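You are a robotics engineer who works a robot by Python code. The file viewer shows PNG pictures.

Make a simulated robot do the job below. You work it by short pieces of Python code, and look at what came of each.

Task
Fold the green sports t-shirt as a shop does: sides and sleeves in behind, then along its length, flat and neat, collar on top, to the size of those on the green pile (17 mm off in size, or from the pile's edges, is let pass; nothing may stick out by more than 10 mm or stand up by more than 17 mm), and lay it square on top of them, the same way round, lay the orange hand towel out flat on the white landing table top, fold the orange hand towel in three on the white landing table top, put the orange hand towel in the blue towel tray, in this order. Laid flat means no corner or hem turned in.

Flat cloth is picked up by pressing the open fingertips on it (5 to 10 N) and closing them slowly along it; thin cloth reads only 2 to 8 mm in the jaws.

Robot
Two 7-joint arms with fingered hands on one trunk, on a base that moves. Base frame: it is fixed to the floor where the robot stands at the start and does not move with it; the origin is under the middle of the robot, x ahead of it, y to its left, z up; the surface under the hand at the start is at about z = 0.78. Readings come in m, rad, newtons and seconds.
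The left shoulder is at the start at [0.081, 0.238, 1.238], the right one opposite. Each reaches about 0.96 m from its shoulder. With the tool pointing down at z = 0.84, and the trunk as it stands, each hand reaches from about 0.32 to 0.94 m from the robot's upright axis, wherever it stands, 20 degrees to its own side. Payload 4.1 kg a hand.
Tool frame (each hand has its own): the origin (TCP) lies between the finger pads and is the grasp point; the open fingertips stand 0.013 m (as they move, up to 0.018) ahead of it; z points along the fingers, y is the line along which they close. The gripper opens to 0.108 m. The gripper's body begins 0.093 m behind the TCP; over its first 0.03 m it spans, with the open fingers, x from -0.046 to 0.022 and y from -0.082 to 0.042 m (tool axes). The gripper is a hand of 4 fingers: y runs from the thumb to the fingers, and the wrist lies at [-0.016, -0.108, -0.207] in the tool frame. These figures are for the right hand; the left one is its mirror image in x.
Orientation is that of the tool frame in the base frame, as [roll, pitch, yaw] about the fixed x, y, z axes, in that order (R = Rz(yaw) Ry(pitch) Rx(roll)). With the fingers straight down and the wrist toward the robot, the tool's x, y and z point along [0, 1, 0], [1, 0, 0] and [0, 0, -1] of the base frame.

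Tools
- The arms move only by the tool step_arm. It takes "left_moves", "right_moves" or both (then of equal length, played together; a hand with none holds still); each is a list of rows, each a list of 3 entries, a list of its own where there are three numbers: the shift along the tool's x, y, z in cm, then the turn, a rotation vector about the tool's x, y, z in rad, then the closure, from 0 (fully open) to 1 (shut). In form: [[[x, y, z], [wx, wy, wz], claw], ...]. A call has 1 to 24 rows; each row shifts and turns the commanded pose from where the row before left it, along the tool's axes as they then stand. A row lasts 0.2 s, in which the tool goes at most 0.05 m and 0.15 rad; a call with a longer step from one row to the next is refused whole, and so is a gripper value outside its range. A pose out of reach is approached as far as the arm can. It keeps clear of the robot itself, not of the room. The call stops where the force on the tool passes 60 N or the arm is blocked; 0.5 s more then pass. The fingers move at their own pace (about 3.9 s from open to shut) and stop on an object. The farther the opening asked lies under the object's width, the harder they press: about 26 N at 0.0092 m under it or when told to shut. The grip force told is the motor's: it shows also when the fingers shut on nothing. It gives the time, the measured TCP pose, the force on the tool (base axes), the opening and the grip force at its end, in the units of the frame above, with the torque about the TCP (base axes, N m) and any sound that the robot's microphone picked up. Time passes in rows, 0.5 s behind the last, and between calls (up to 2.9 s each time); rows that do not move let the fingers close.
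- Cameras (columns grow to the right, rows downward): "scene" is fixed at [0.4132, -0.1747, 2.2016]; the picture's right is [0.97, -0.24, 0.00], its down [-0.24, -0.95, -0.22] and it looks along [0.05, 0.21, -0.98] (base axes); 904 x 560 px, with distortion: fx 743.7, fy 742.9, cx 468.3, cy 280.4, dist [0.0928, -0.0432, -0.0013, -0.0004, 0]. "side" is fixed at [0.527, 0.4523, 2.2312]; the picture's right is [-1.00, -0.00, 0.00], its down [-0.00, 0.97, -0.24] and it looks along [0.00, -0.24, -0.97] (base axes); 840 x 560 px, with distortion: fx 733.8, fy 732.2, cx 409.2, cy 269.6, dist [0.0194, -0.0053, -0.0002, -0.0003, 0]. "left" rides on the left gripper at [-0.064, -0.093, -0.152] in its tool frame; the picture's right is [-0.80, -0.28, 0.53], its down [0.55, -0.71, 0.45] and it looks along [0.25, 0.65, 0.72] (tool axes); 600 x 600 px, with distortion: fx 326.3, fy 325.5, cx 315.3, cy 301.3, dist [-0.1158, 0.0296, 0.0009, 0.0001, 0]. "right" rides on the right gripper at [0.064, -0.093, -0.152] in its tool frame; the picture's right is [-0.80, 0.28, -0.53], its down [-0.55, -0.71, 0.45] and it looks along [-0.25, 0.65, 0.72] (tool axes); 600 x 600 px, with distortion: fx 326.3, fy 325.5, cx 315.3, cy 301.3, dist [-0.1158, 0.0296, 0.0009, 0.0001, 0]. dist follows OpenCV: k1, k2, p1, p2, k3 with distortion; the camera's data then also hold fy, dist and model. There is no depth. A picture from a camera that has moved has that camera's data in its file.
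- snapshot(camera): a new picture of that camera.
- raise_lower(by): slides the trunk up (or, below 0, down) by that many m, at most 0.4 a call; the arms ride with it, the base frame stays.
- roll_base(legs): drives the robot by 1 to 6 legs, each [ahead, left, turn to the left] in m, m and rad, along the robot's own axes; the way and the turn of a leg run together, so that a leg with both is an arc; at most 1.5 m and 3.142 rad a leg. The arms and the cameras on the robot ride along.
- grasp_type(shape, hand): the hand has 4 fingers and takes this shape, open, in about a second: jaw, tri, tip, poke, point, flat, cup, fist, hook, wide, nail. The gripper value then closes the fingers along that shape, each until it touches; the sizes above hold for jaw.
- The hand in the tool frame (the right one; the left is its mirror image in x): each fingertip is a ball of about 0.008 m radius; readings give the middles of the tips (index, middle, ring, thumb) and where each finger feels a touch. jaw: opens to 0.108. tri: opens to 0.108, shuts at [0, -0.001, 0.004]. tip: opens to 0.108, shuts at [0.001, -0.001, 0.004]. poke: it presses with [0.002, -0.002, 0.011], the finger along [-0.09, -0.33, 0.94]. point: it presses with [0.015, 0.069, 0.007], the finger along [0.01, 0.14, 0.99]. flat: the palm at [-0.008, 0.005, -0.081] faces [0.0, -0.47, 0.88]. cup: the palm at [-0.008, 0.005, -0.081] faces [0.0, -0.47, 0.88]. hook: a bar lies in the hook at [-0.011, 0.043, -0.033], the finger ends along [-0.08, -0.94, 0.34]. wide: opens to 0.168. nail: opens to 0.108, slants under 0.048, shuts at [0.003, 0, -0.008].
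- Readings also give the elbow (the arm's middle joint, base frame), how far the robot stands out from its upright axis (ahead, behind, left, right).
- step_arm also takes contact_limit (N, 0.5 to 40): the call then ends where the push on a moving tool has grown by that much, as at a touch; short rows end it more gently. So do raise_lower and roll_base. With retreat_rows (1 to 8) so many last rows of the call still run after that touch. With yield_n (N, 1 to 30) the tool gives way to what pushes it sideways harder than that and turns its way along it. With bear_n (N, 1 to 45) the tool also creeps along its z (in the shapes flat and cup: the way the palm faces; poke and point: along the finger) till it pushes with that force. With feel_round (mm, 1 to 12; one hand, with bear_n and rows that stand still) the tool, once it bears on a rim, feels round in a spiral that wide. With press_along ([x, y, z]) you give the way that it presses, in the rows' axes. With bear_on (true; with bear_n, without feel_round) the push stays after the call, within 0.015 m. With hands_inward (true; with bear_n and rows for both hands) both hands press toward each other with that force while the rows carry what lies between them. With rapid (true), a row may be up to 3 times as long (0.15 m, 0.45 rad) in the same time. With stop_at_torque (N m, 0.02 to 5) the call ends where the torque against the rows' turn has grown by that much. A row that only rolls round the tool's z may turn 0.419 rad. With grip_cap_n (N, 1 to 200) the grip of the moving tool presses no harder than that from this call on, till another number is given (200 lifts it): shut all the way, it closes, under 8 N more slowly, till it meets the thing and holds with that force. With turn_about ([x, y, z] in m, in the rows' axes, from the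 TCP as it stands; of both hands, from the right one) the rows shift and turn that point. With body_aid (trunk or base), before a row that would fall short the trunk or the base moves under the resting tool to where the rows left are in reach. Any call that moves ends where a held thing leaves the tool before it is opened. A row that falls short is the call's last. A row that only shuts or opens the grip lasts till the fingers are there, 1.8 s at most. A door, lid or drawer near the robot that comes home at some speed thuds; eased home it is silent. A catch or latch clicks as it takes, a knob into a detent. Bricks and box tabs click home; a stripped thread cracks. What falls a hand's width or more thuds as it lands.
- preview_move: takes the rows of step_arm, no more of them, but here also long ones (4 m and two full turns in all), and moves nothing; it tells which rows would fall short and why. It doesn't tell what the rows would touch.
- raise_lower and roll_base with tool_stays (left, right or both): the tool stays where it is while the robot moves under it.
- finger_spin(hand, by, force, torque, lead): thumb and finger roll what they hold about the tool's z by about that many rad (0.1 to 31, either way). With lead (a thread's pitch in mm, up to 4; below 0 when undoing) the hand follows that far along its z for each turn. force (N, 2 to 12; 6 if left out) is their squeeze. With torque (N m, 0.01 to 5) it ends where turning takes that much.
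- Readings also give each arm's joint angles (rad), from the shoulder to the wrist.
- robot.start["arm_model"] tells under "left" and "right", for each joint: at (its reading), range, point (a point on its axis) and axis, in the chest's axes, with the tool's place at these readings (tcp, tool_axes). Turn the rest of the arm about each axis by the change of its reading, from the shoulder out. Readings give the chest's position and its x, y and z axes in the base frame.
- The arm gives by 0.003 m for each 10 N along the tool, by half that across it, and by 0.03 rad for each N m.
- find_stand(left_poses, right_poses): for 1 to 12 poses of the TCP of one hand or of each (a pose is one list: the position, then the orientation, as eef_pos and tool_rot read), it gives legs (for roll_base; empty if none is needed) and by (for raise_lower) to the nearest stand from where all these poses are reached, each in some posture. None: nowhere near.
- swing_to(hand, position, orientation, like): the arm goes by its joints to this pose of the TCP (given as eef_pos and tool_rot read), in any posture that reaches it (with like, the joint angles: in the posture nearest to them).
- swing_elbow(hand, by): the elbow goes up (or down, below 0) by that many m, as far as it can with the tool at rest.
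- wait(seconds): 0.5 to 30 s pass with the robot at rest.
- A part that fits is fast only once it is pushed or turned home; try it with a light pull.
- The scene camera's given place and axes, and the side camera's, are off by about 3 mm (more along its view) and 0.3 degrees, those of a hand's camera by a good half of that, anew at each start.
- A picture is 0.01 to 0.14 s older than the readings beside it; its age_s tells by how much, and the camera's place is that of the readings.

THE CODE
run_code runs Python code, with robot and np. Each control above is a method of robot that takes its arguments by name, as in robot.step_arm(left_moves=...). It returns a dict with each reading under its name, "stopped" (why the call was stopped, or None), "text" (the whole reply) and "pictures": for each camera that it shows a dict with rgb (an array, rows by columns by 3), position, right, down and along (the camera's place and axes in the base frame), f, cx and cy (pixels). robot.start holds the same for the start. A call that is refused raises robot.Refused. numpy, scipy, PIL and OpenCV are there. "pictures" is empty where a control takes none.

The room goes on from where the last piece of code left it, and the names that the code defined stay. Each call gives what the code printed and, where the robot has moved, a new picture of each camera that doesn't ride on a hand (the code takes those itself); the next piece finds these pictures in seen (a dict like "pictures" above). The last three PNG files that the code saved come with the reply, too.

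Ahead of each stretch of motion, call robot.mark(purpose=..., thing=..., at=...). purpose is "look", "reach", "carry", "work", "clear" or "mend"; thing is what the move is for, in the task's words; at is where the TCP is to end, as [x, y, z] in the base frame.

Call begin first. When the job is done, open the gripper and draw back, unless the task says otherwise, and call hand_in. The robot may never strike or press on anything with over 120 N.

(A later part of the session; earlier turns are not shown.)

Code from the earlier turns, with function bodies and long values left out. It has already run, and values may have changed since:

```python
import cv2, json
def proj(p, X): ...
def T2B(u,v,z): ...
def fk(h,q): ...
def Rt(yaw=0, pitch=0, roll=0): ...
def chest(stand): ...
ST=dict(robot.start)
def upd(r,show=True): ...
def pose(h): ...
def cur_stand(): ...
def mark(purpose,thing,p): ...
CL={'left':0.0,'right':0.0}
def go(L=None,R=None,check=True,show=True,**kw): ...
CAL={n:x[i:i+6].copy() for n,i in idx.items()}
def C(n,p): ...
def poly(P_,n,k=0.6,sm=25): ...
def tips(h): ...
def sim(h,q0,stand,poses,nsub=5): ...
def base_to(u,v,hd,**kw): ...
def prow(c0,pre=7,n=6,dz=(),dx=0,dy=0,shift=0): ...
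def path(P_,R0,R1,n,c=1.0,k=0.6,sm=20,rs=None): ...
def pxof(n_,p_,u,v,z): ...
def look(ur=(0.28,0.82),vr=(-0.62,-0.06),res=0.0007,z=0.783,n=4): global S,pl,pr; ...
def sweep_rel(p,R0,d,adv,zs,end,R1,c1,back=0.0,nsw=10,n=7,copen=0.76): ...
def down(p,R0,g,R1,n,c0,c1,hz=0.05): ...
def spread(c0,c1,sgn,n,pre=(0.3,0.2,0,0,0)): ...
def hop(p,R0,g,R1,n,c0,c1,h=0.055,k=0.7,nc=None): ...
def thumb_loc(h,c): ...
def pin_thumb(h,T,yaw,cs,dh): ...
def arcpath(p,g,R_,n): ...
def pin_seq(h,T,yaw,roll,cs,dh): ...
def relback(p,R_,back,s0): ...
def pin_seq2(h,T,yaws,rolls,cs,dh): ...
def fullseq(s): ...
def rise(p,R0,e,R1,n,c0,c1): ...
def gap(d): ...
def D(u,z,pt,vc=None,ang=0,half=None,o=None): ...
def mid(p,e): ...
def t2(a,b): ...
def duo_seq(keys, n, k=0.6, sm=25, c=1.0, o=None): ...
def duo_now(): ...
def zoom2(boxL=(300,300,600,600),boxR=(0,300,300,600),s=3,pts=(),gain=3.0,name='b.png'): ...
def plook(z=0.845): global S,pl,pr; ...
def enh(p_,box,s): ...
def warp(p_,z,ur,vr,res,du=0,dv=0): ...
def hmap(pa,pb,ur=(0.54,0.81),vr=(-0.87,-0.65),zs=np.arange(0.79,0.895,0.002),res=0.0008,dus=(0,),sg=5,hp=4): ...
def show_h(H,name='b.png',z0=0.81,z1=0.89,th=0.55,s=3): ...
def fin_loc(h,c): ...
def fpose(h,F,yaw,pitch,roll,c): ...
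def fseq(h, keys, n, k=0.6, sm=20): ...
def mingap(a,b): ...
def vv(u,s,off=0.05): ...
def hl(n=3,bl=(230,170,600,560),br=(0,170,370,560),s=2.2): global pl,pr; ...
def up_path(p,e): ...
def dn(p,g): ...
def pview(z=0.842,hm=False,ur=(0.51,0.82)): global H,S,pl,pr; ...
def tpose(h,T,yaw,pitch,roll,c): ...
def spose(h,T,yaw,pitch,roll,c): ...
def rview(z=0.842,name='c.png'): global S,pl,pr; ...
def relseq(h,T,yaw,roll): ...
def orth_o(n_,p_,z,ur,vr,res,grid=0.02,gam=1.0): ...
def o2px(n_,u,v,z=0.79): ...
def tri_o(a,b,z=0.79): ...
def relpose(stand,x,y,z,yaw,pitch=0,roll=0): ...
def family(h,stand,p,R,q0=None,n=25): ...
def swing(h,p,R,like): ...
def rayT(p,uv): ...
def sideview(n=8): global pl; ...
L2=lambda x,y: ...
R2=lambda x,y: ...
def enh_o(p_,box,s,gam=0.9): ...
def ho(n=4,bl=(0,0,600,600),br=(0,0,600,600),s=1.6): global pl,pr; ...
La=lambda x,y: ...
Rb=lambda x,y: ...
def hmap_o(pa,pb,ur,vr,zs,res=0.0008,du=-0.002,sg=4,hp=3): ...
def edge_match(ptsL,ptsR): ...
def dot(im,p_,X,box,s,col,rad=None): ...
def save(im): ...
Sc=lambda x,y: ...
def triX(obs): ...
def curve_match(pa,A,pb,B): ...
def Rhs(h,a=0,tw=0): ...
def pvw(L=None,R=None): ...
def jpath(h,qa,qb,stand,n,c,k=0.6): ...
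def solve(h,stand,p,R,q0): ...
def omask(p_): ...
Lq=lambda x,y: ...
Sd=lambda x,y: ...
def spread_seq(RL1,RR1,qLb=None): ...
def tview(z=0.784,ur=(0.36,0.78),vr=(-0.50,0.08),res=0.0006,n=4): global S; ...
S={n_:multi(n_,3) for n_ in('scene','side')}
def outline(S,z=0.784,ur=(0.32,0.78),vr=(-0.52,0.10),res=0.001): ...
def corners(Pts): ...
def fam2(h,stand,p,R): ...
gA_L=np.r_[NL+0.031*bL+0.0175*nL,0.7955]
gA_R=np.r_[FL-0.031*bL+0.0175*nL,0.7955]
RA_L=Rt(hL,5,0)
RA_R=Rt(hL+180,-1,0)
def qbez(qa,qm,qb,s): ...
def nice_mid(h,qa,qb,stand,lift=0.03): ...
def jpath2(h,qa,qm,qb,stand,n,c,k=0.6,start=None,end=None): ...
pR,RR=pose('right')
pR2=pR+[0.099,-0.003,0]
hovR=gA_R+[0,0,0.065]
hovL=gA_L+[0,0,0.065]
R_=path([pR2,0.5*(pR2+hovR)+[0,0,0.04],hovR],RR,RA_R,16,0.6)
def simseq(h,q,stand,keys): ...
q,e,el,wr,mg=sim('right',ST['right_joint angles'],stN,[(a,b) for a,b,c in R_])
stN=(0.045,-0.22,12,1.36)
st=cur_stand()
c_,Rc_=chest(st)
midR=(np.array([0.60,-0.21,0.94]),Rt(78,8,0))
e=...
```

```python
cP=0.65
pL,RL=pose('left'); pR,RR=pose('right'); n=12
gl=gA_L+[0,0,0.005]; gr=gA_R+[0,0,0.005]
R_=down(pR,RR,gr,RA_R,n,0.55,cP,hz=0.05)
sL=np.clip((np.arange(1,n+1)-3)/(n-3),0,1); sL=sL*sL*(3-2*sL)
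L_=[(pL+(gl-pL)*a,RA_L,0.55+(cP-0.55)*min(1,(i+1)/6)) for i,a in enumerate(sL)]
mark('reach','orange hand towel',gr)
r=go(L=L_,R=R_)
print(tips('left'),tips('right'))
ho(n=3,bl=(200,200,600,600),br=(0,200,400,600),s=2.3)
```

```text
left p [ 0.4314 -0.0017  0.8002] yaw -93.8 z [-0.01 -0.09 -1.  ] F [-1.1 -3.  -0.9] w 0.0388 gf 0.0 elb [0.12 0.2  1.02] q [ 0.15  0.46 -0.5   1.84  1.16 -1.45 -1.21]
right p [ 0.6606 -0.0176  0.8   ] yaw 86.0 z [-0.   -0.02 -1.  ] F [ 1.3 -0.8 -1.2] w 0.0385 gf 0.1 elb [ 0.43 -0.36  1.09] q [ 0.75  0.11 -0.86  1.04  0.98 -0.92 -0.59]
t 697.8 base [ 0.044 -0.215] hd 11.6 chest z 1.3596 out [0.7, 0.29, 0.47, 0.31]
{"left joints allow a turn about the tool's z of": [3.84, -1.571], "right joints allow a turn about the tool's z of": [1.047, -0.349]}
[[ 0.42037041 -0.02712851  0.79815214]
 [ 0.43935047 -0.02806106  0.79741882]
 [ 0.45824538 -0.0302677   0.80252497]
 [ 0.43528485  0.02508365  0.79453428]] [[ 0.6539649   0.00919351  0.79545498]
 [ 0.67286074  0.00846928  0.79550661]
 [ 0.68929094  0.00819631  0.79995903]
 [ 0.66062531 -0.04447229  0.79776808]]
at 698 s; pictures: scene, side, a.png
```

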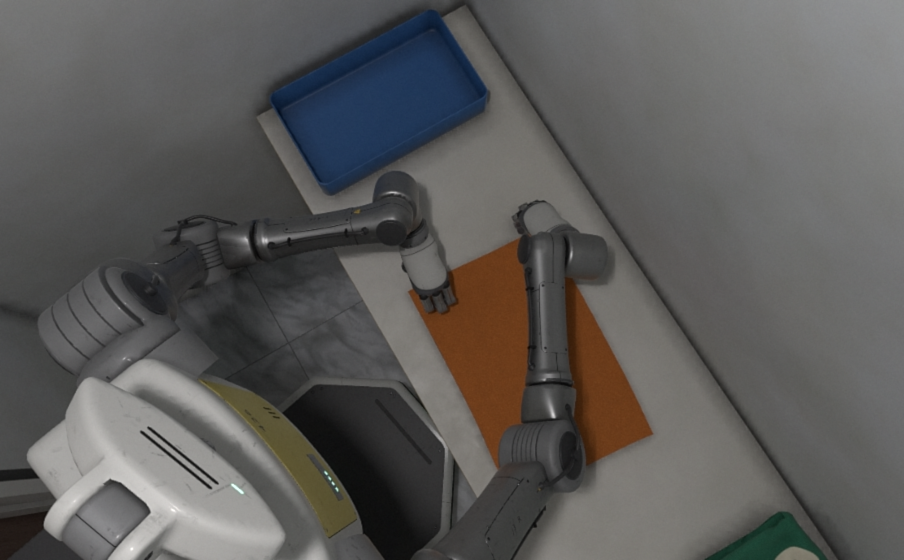

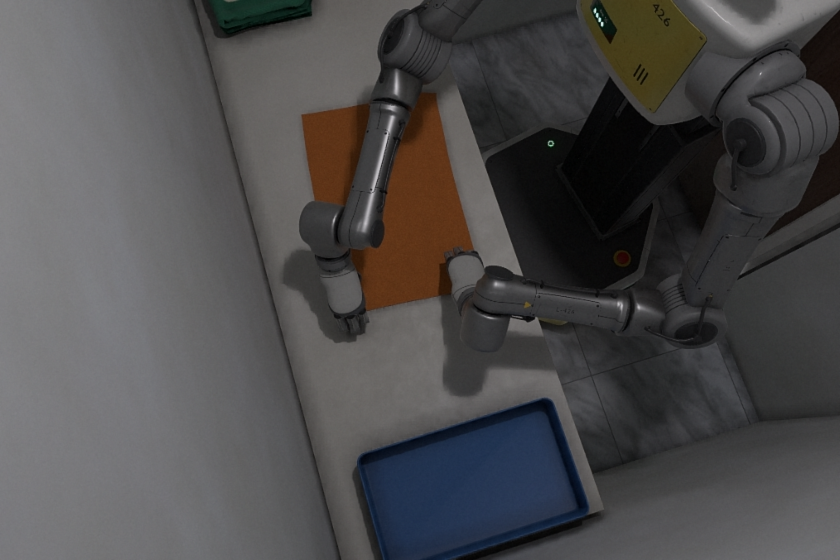

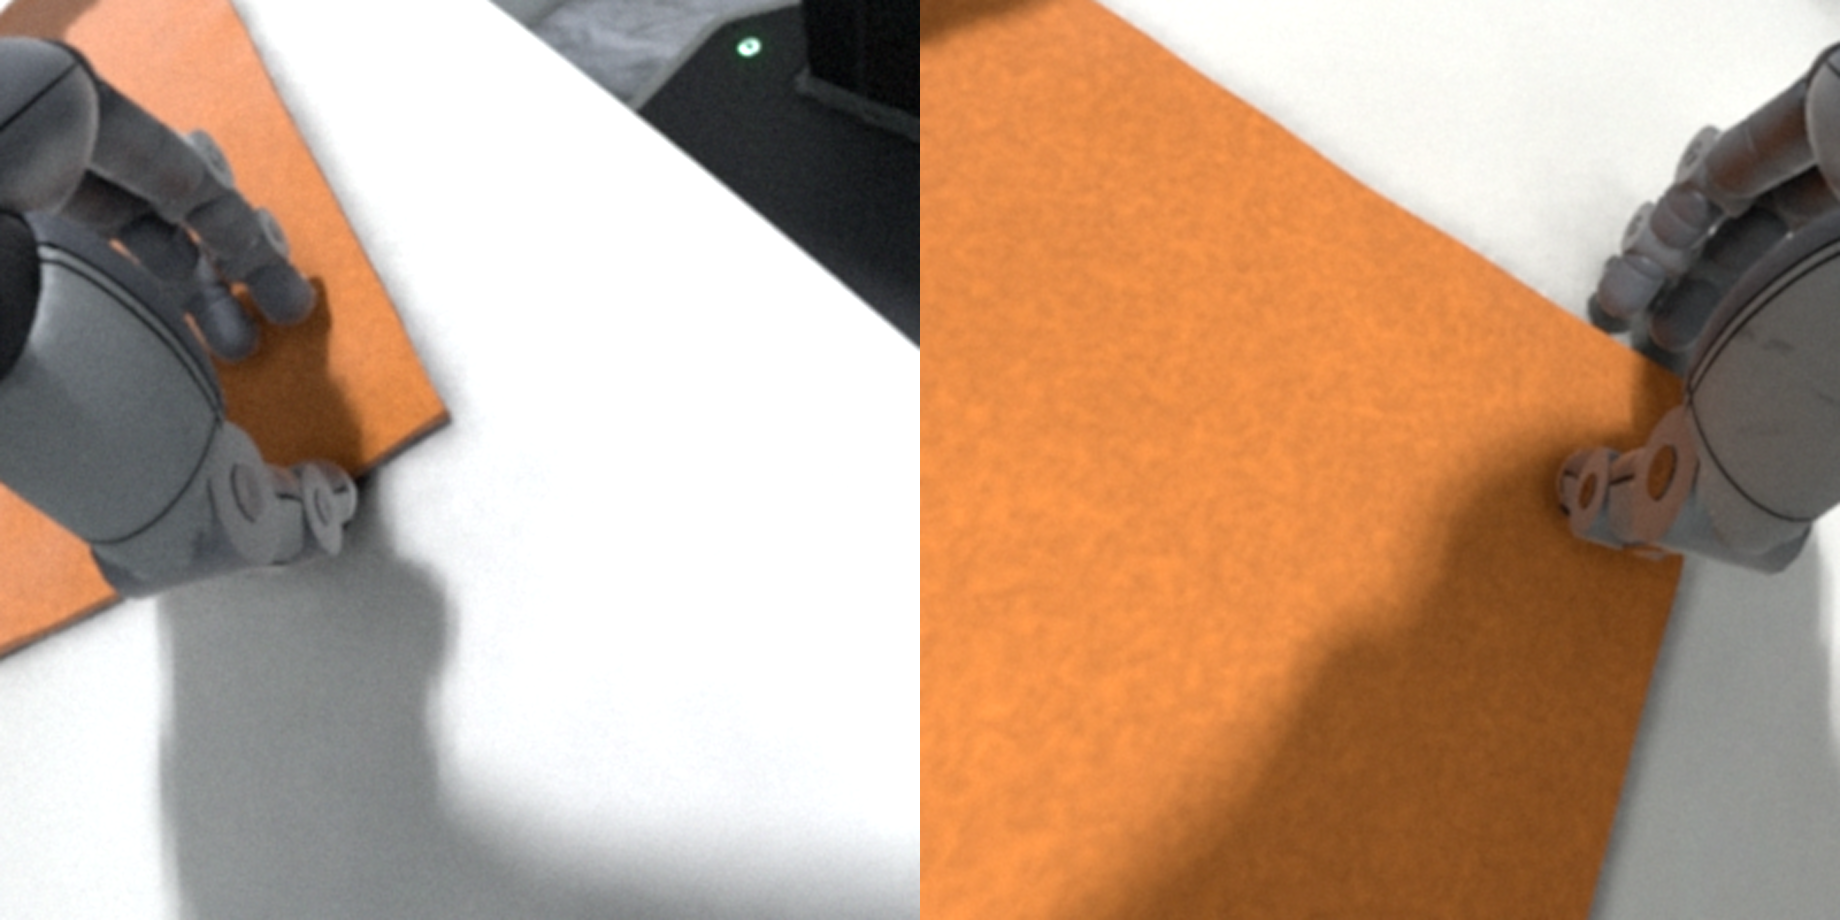

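```python
rl=prow(cP,pre=6,n=8,dz=(0.3,0.2),shift=0.016); rr=prow(cP,pre=6,n=8,dz=(0.3,0.2),shift=-0.016)
mark('reach','orange hand towel',gA_R)
r=upd(robot.step_arm(left_moves=rl,right_moves=rr,bear_n=6.5)); CL['left']=CL['right']=1.0
print(tips('left'),tips('right'))
ho(n=3,bl=(250,260,450,460),br=(180,260,380,460),s=4.6)
```

```text
left p [ 0.4308 -0.0193  0.7932] yaw -93.8 z [-0.   -0.09 -1.  ] F [-1.7  0.1  6.1] w 0.0115 gf 26.2 elb [0.12 0.19 1.01] q [ 0.15  0.43 -0.53  1.83  1.13 -1.43 -1.2 ]
right p [ 0.6597 -0.0323  0.793 ] yaw 86.1 z [-0.   -0.01 -1.  ] F [-0.6  0.5  7.3] w 0.0066 gf 26.0 elb [ 0.43 -0.37  1.09] q [ 0.73  0.13 -0.85  1.06  0.99 -0.91 -0.62]
t 701.5 base [ 0.044 -0.215] hd 11.6 chest z 1.3597 out [0.7, 0.29, 0.46, 0.31]
{'left_mean force': [-1.82, -0.43, 6.05], 'right_mean force': [-0.7, 0.33, 7.05], "left joints allow a turn about the tool's z of": [3.84, -1.396], "right joints allow a turn about the tool's z of": [1.047, -0.349]}
[[ 0.42061118 -0.03326502  0.7902631 ]
 [ 0.4392825  -0.03279696  0.79014989]
 [ 0.45808757 -0.03017734  0.79396133]
 [ 0.42929271 -0.01695113  0.79460452]] [[ 0.65179589 -0.02118565  0.78958399]
 [ 0.67016851 -0.02073806  0.789326  ]
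 [ 0.68607375 -0.02718883  0.7930611 ]
 [ 0.65697852 -0.03201493  0.7935041 ]]
at 702 s; pictures: scene, side, a.png
```

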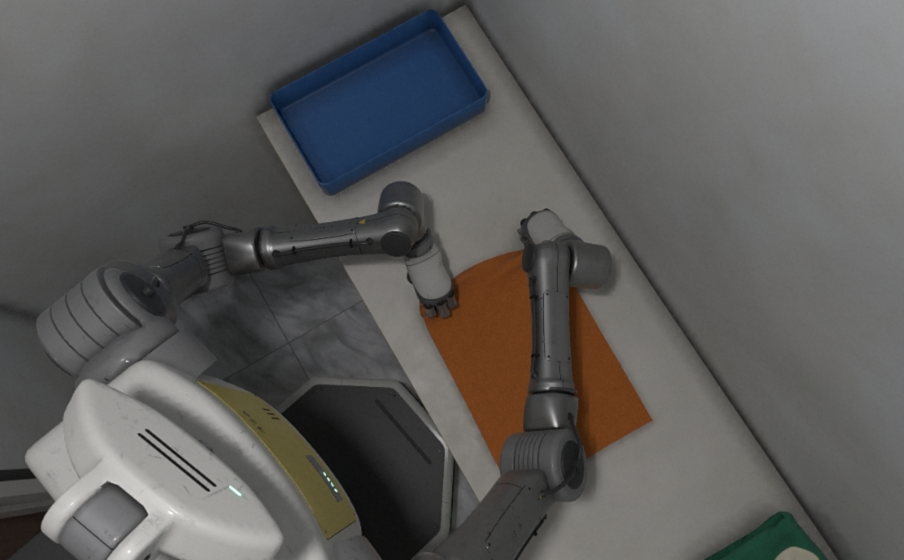

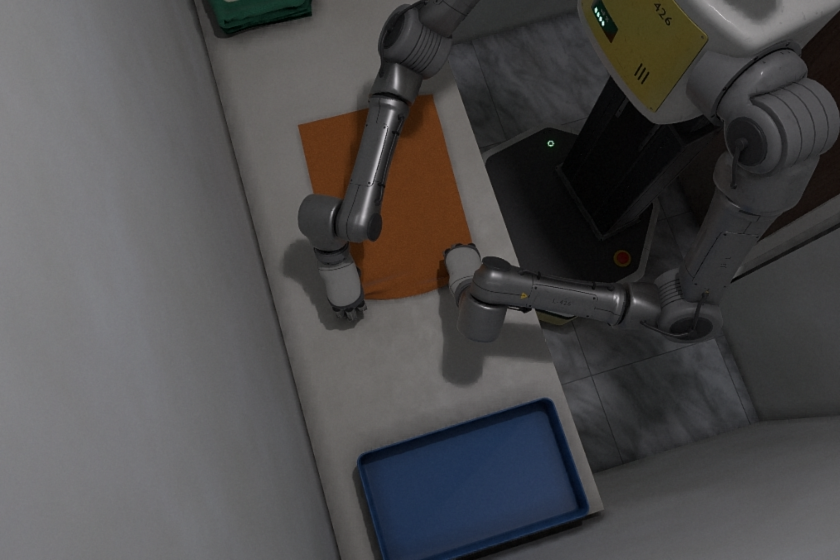

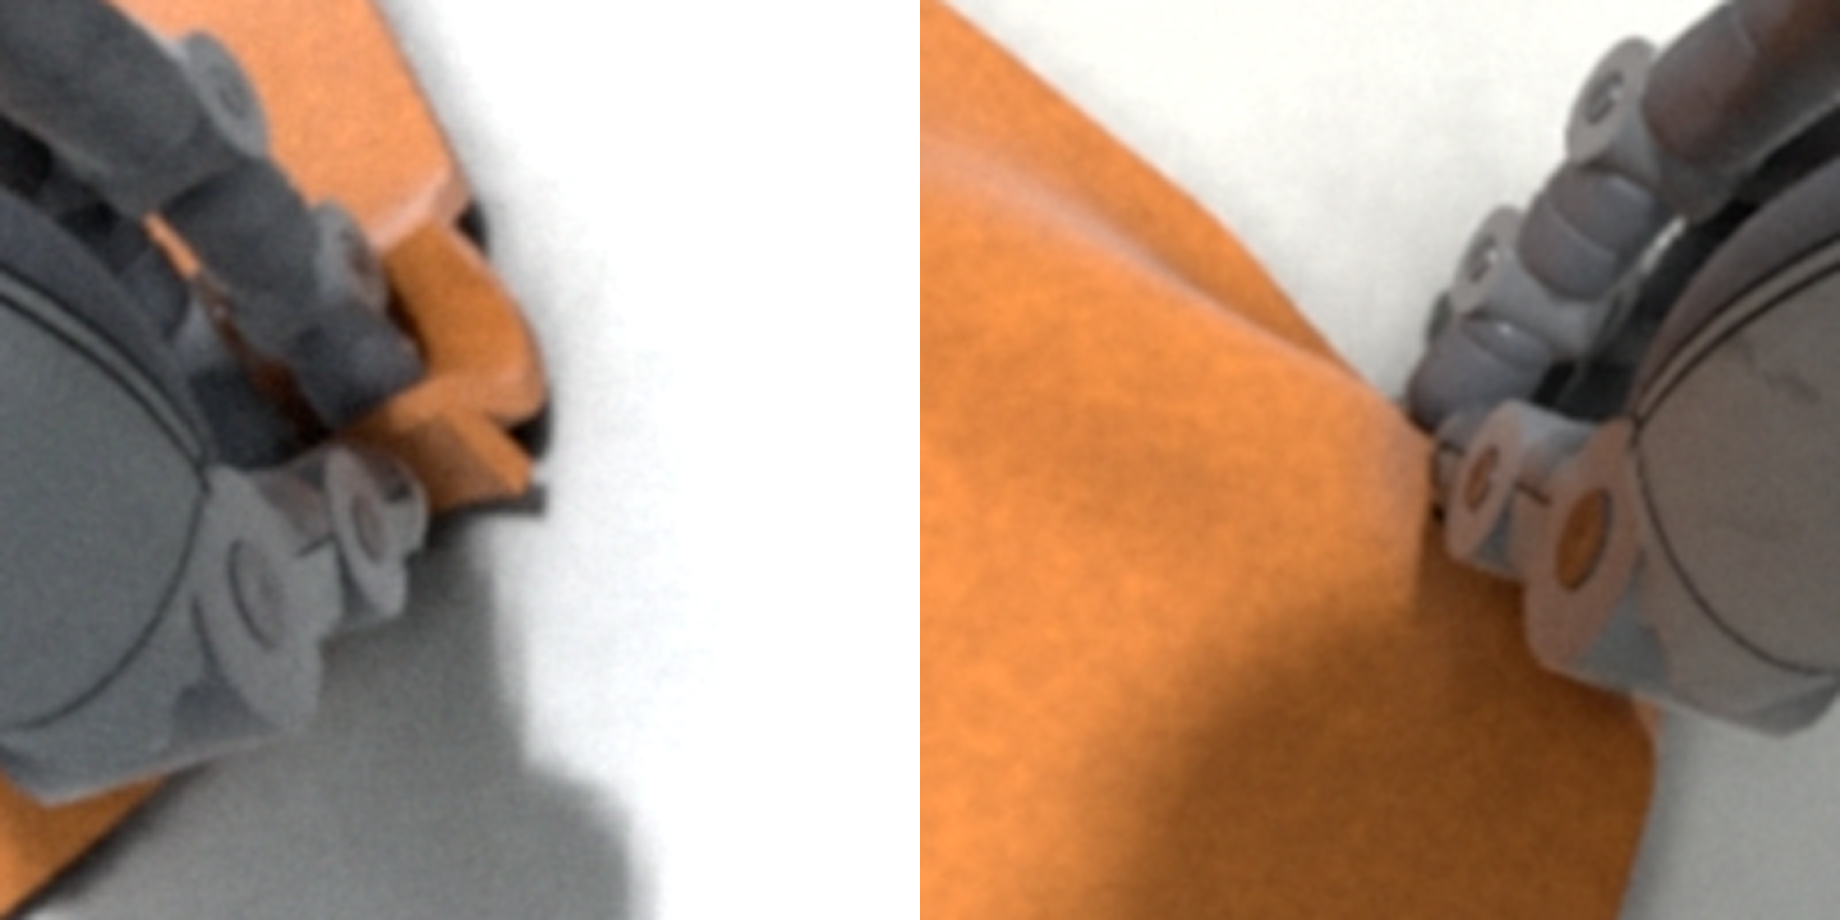

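```python
tview(ur=(0.33,0.73)); O=outline(S); print(corners(O['side']))
def allpts(S,z=0.784,ur=(0.32,0.78),vr=(-0.52,0.10),res=0.001):
    us=np.arange(ur[1],ur[0],-res); vs=np.arange(vr[1],vr[0],-res); uu,vv=np.meshgrid(us,vs,indexing='ij'); M=np.zeros(uu.shape,bool)
    for n_,p_ in S.items():
        uv=proj(C(n_,p_) if n_ in CAL else p_,T2B(uu,vv,np.full_like(uu,z))).astype(np.float32)
        im=cv2.remap(np.asarray(p_['rgb'],np.float32),uv[...,0],uv[...,1],cv2.INTER_CUBIC)
        M|=cv2.morphologyEx((((im[...,0]-im[...,2])/(im[...,0]+im[...,2]+5)>0.3)&(im[...,0]>30)).astype(np.uint8),cv2.MORPH_OPEN,np.ones((3,3)))>0
    return np.c_[uu[M],vv[M]]
print(corners(allpts(S)))
```

```text
{'FL': array([ 0.638, -0.025]), 'NL': array([ 0.399, -0.073]), 'NR': array([ 0.38 , -0.415]), 'FR': array([ 0.434, -0.411])}
{'FL': array([ 0.637, -0.024]), 'NL': array([0.328, 0.063]), 'NR': array([ 0.38 , -0.415]), 'FR': array([ 0.673, -0.425])}
at 702 s; pictures: p014.png
```

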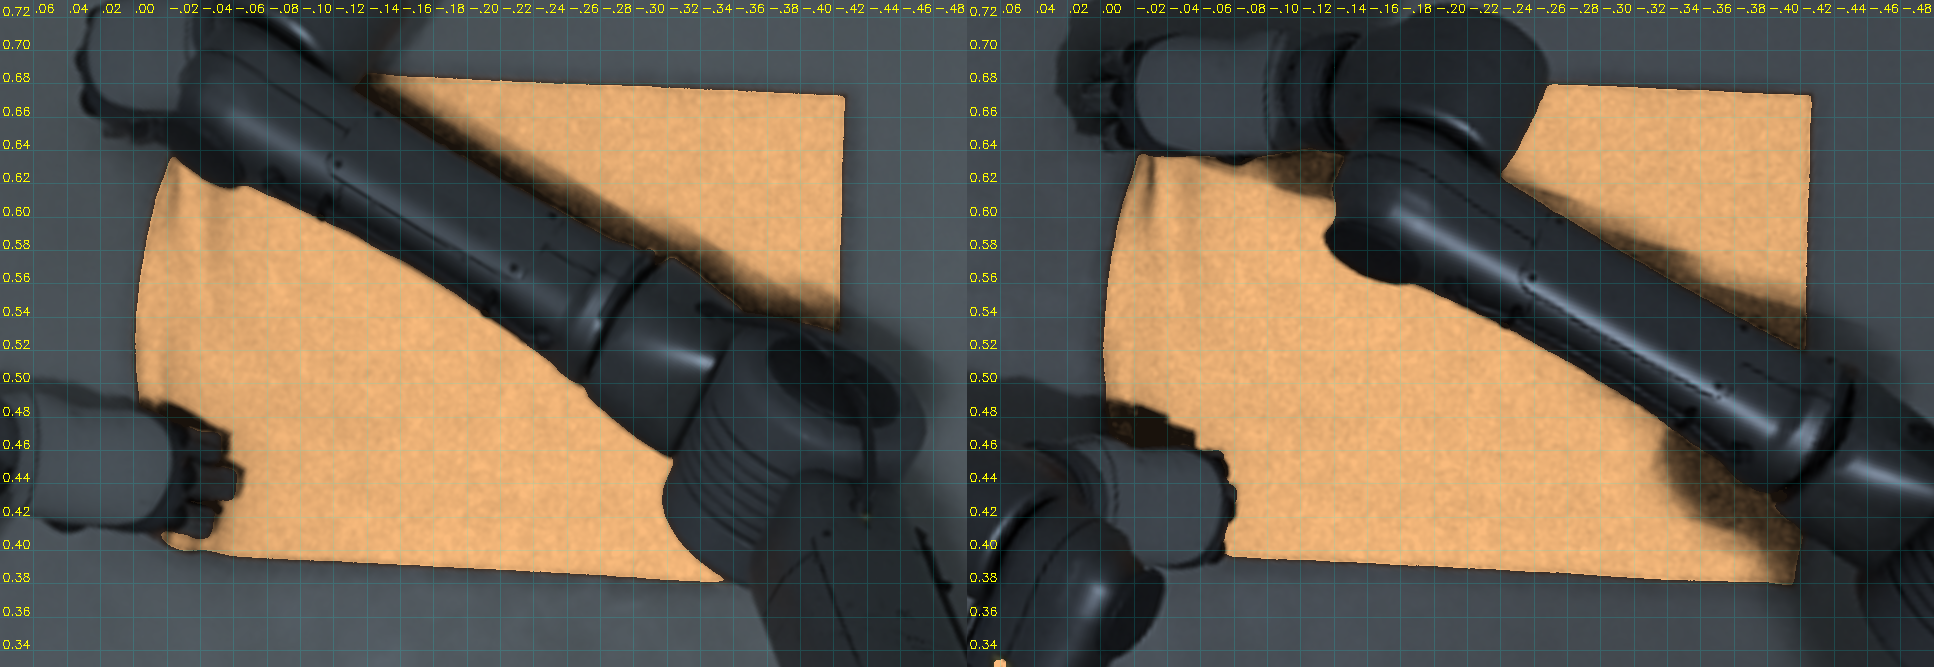

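```python
def foldseq(h,end,yaw1,p1,n=18,zt=0.862,ze=0.811):
    p,R=pose(h); y=R[:,1]; yaw0=np.degrees(np.arctan2(y[1],y[0])); p0=np.degrees(np.arcsin(y[2])); end=np.array(end,float)
    K=[]
    for f,z,a in ((0,p[2],0),(0.06,p[2]+0.02,0),(0.26,zt-0.013,0.12),(0.52,zt,0.4),(0.78,zt-0.02,0.75),(1.0,ze,1.0)):
        K.append((*(p[:2]+(end-p[:2])*f),z,yaw0+(yaw1-yaw0)*a,p0+(p1-p0)*a))
    return [(q[:3],Rt(q[3],q[4],0),1.0) for q in poly(K,n,0.6,22)]
L_=foldseq('left',(0.4215,-0.205),-92.7,-30); R_=foldseq('right',(0.6515,-0.218),87.3,35)
print(pvw(L_,R_))
mark('work','orange hand towel',R_[-1][0])
r=go(L=L_,R=R_)
tview(ur=(0.33,0.73)); ho(n=3,s=1.6)
```

```text
every row is in reach
left p [ 0.4203 -0.2046  0.8074] yaw -93.0 z [ 0.02  0.5  -0.86] F [-0.1 -0.4  1.3] w 0.0053 gf 25.6 elb [0.24 0.07 1.02] q [ 0.46  0.12 -1.23  1.73  0.51 -1.62 -0.4 ]
right p [ 0.6518 -0.2207  0.8073] yaw 87.0 z [ 0.02  0.57 -0.82] F [ 0.1 -1.6 -1.4] w 0.0 gf 25.8 elb [ 0.36 -0.54  1.05] q [ 0.37  0.44 -0.38  1.23  1.81 -1.03 -1.52]
t 706.4 base [ 0.044 -0.215] hd 11.6 chest z 1.3604 out [0.64, 0.29, 0.32, 0.46]
{"left joints allow a turn about the tool's z of": [1.571, -1.745], "right joints allow a turn about the tool's z of": [1.571, -2.269]}
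at 707 s; pictures: scene, side, p015.png, a.png
```

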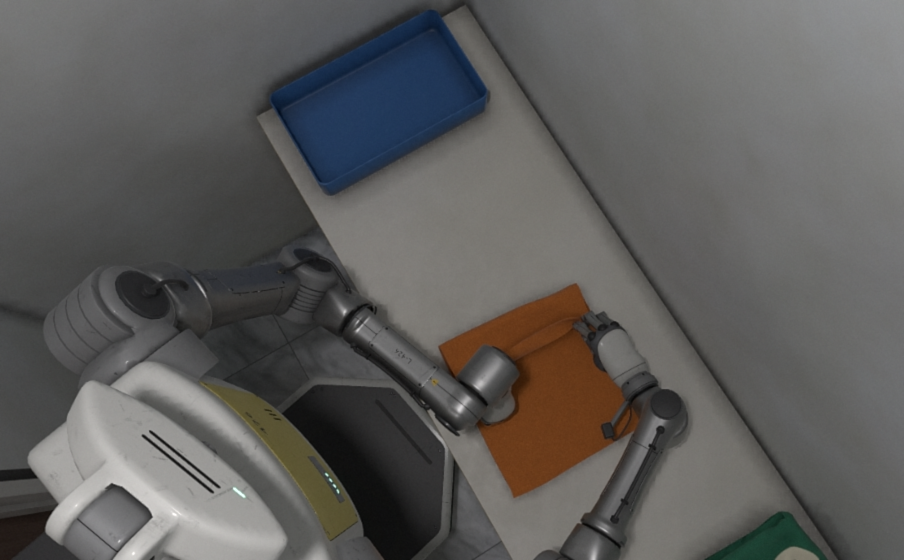

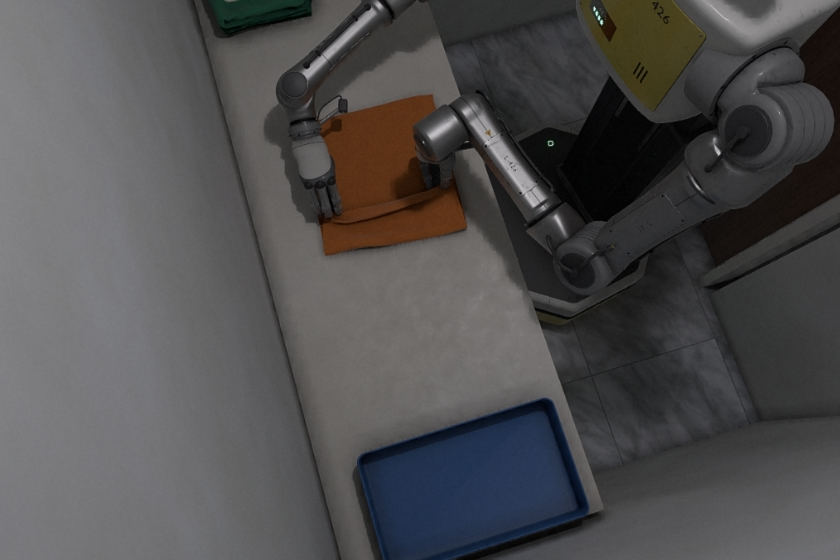

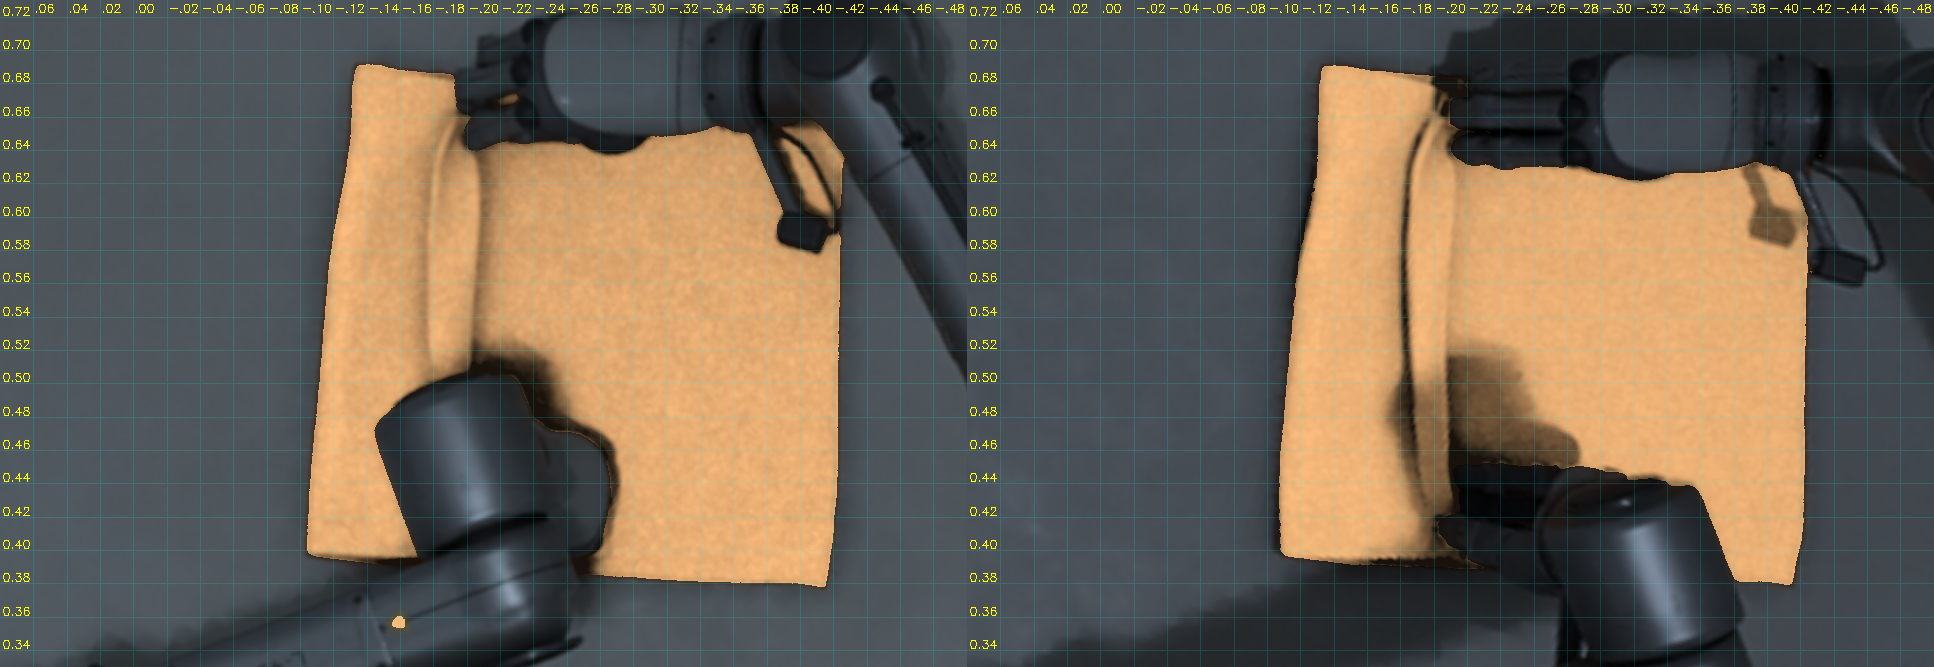

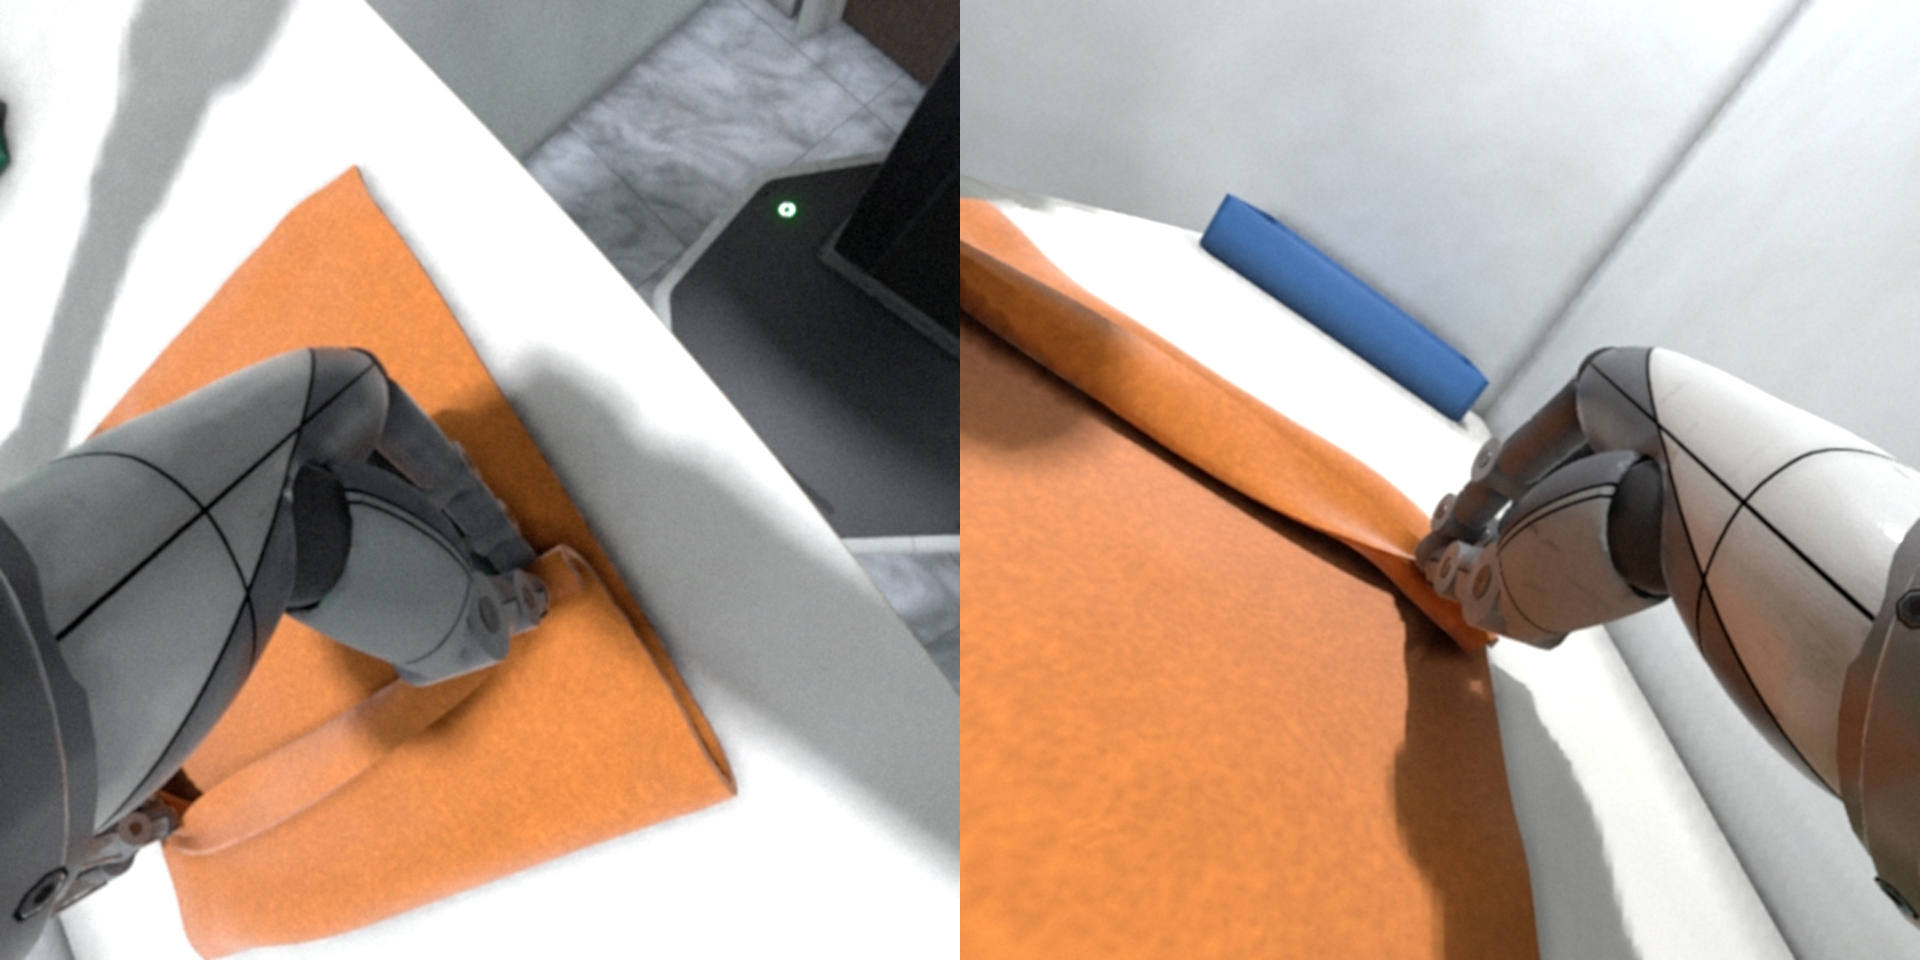

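```python
pL,RL=pose('left'); pR,RR=pose('right')
L_=path([pL,pL+[-0.001,-0.016,0.009],np.array([0.4175,-0.237,0.811])],RL,Rt(-91,-32,0),6,1.0)
R_=path([pR,pR+[0,0.002,0.004],np.array([0.650,-0.216,0.811])],RR,Rt(88.5,36,0),6,1.0)
mark('work','orange hand towel',L_[-1][0])
r=go(L=L_,R=R_)
tview(ur=(0.33,0.73)); ho(n=4,bl=(60,280,480,600),br=(0,150,420,470),s=2.3)
```

```text
left p [ 0.4181 -0.2375  0.8111] yaw -91.1 z [ 0.01  0.53 -0.85] F [-1.9 -1.1 -0.3] w 0.0053 gf 26.0 elb [0.25 0.03 1.02] q [ 0.48  0.03 -1.26  1.66  0.48 -1.65 -0.34]
right p [ 0.6492 -0.2158  0.8113] yaw 88.8 z [ 0.02  0.59 -0.81] F [-0.5 -1.9 -1.2] w 0.0 gf 25.9 elb [ 0.36 -0.54  1.04] q [ 0.38  0.43 -0.36  1.22  1.84 -1.06 -1.55]
t 708.6 base [ 0.044 -0.215] hd 11.6 chest z 1.3604 out [0.64, 0.29, 0.3, 0.46]
{"left joints allow a turn about the tool's z of": [1.222, -1.396], "right joints allow a turn about the tool's z of": [0.698, -2.094]}
at 709 s; pictures: scene, side, p016.png, a.png
```

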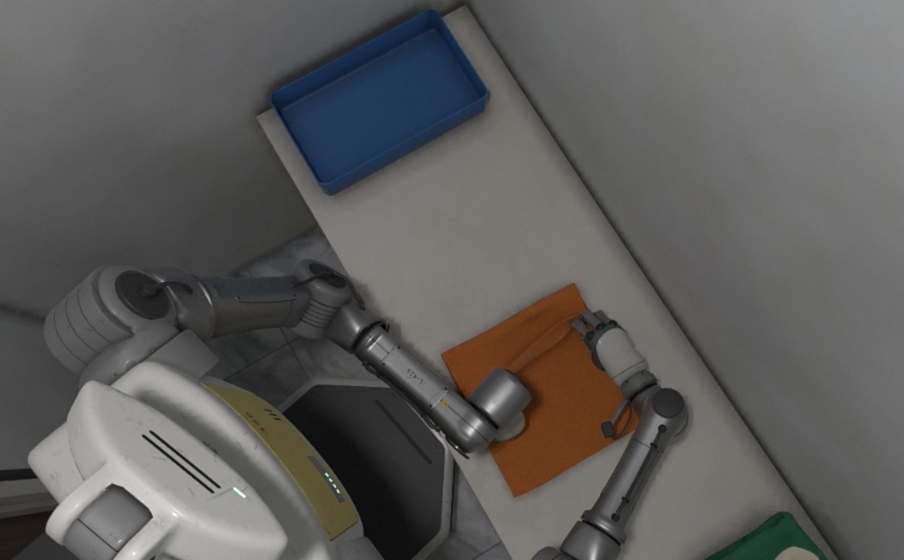

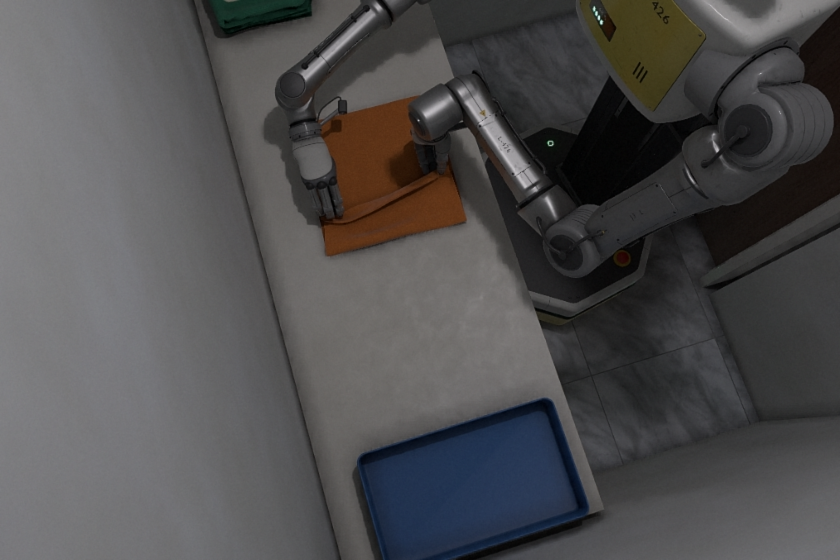

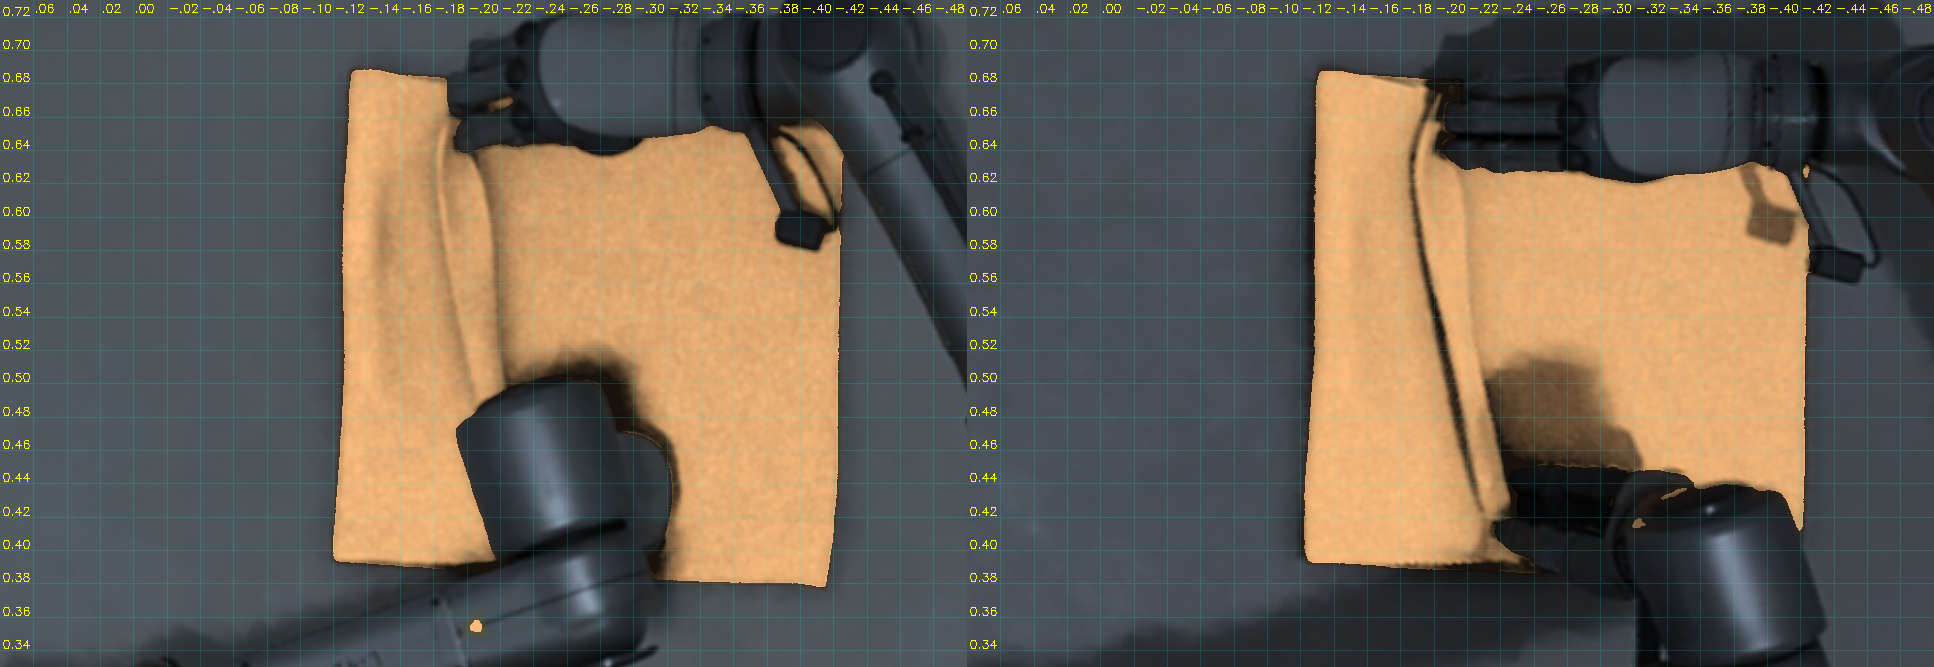

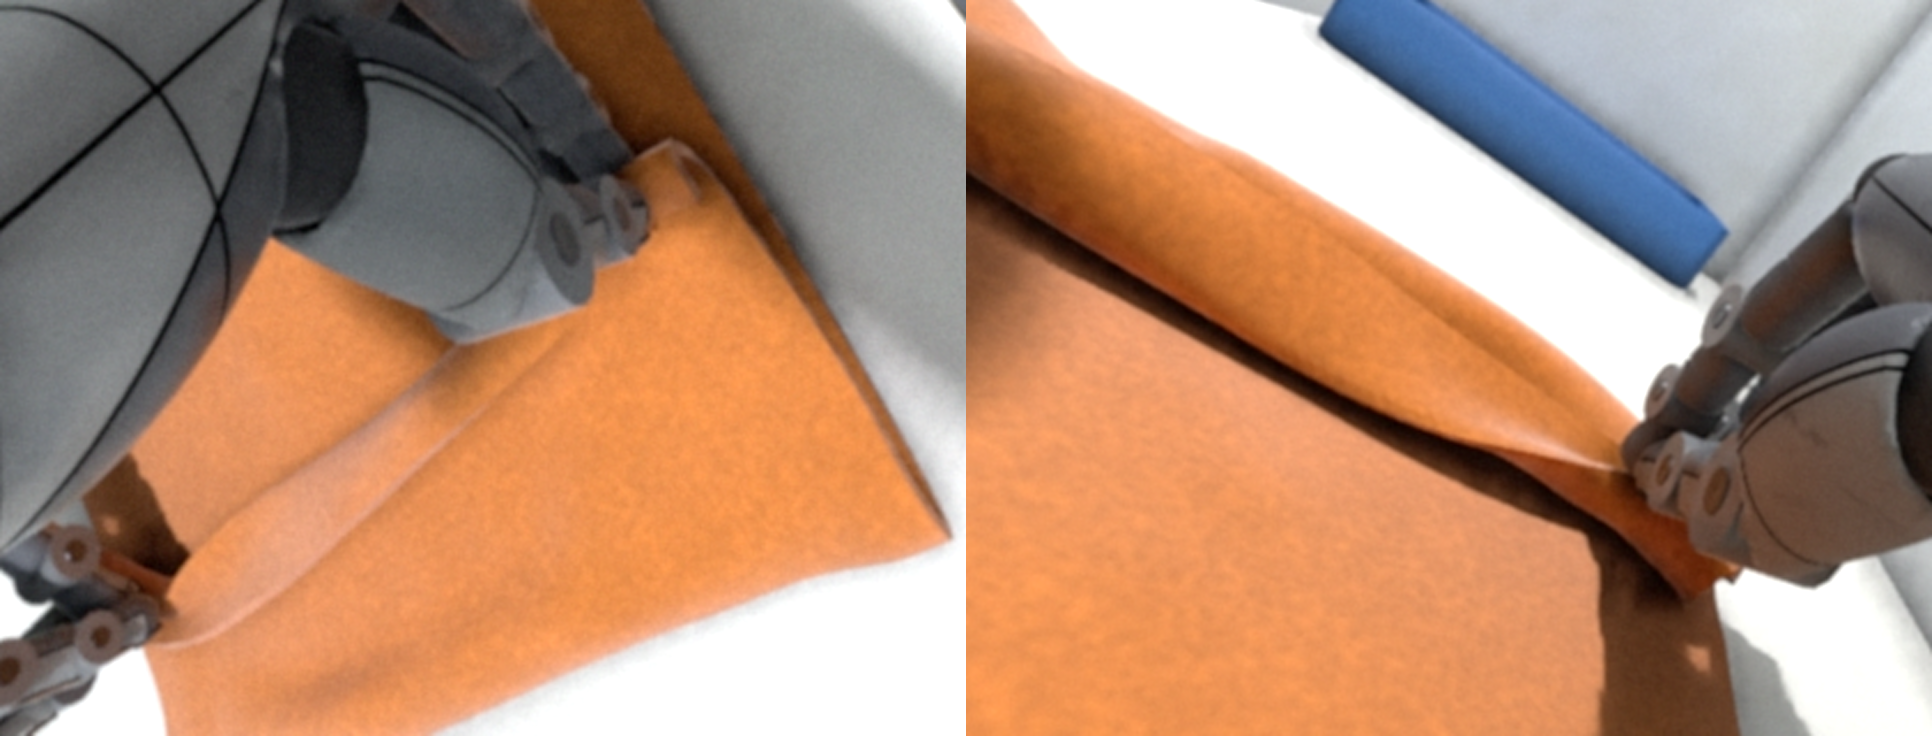

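```python
pL,RL=pose('left'); pR,RR=pose('right')
TL=pL+RL@thumb_loc('left',1); FRt=pR+RR@fin_loc('right',1); print(TL,FRt)
L_=[];R_=[]
for i,(c,a) in enumerate(zip((0.94,0.88,0.83,0.78,0.73,0.68,0.63,0.60),(0.0,0.06,0.2,0.38,0.56,0.74,0.9,1.0))):
    L_.append(tpose('left',TL+np.array([0,-0.004,-0.004])*a,-91,-32+42*a,0,c))
    R_.append(fpose('right',FRt+np.array([0,-0.004,-0.005])*a,88.8,36-44*a,0,c))
for (p,R,c),(p2,R2,c2) in zip(L_,R_): print(np.round(p+R@thumb_loc('left',c),3),np.round(p+R@fin_loc('left',c),3),np.round(p2+R2@fin_loc('right',c2),3),np.round(p2+R2@thumb_loc('right',c2),3))
print(pvw(L_,R_))
mark('clear','orange hand towel',L_[-1][0])
r=go(L=L_,R=R_)
tview(ur=(0.33,0.73)); ho(n=4,bl=(180,150,600,600),br=(0,150,420,600),s=2.2)
```

```text
[ 0.41722066 -0.22940832  0.81321894] [ 0.65941963 -0.20719127  0.81283508]
[ 0.417 -0.229  0.813] [ 0.427 -0.248  0.8  ] [ 0.659 -0.207  0.813] [ 0.649 -0.226  0.801]
[ 0.417 -0.23   0.813] [ 0.427 -0.254  0.797] [ 0.659 -0.207  0.813] [ 0.649 -0.232  0.798]
[ 0.417 -0.23   0.812] [ 0.426 -0.261  0.797] [ 0.659 -0.208  0.812] [ 0.649 -0.239  0.798]
[ 0.417 -0.231  0.812] [ 0.426 -0.269  0.799] [ 0.659 -0.209  0.811] [ 0.649 -0.246  0.799]
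[ 0.417 -0.232  0.811] [ 0.425 -0.276  0.803] [ 0.659 -0.209  0.81 ] [ 0.65  -0.254  0.803]
[ 0.417 -0.232  0.81 ] [ 0.425 -0.283  0.808] [ 0.659 -0.21   0.809] [ 0.65  -0.26   0.808]
[ 0.417 -0.233  0.81 ] [ 0.424 -0.289  0.814] [ 0.659 -0.211  0.808] [ 0.65  -0.266  0.813]
[ 0.417 -0.233  0.809] [ 0.424 -0.292  0.818] [ 0.659 -0.211  0.808] [ 0.65  -0.269  0.818]
every row is in reach
left p [ 0.4141 -0.2613  0.8166] yaw -90.9 z [-0.01 -0.17 -0.98] F [-2.9 -2.1  0.9] w 0.0409 gf 0.0 elb [0.18 0.12 1.  ] q [ 0.29  0.24 -1.02  1.84  0.88 -1.1  -0.71]
right p [ 0.6495 -0.2399  0.8165] yaw 88.5 z [-0.   -0.14 -0.99] F [ 0.9  0.3 -1.4] w 0.0399 gf 0.2 elb [ 0.41 -0.55  1.09] q [ 0.54  0.54 -0.8   1.55  1.04 -1.12 -0.61]
t 710.9 base [ 0.044 -0.215] hd 11.6 chest z 1.3604 out [0.65, 0.29, 0.37, 0.48]
{"left joints allow a turn about the tool's z of": [4.014, -1.047], "right joints allow a turn about the tool's z of": [1.396, -2.618]}
at 711 s; pictures: scene, side, p017.png, a.png
```

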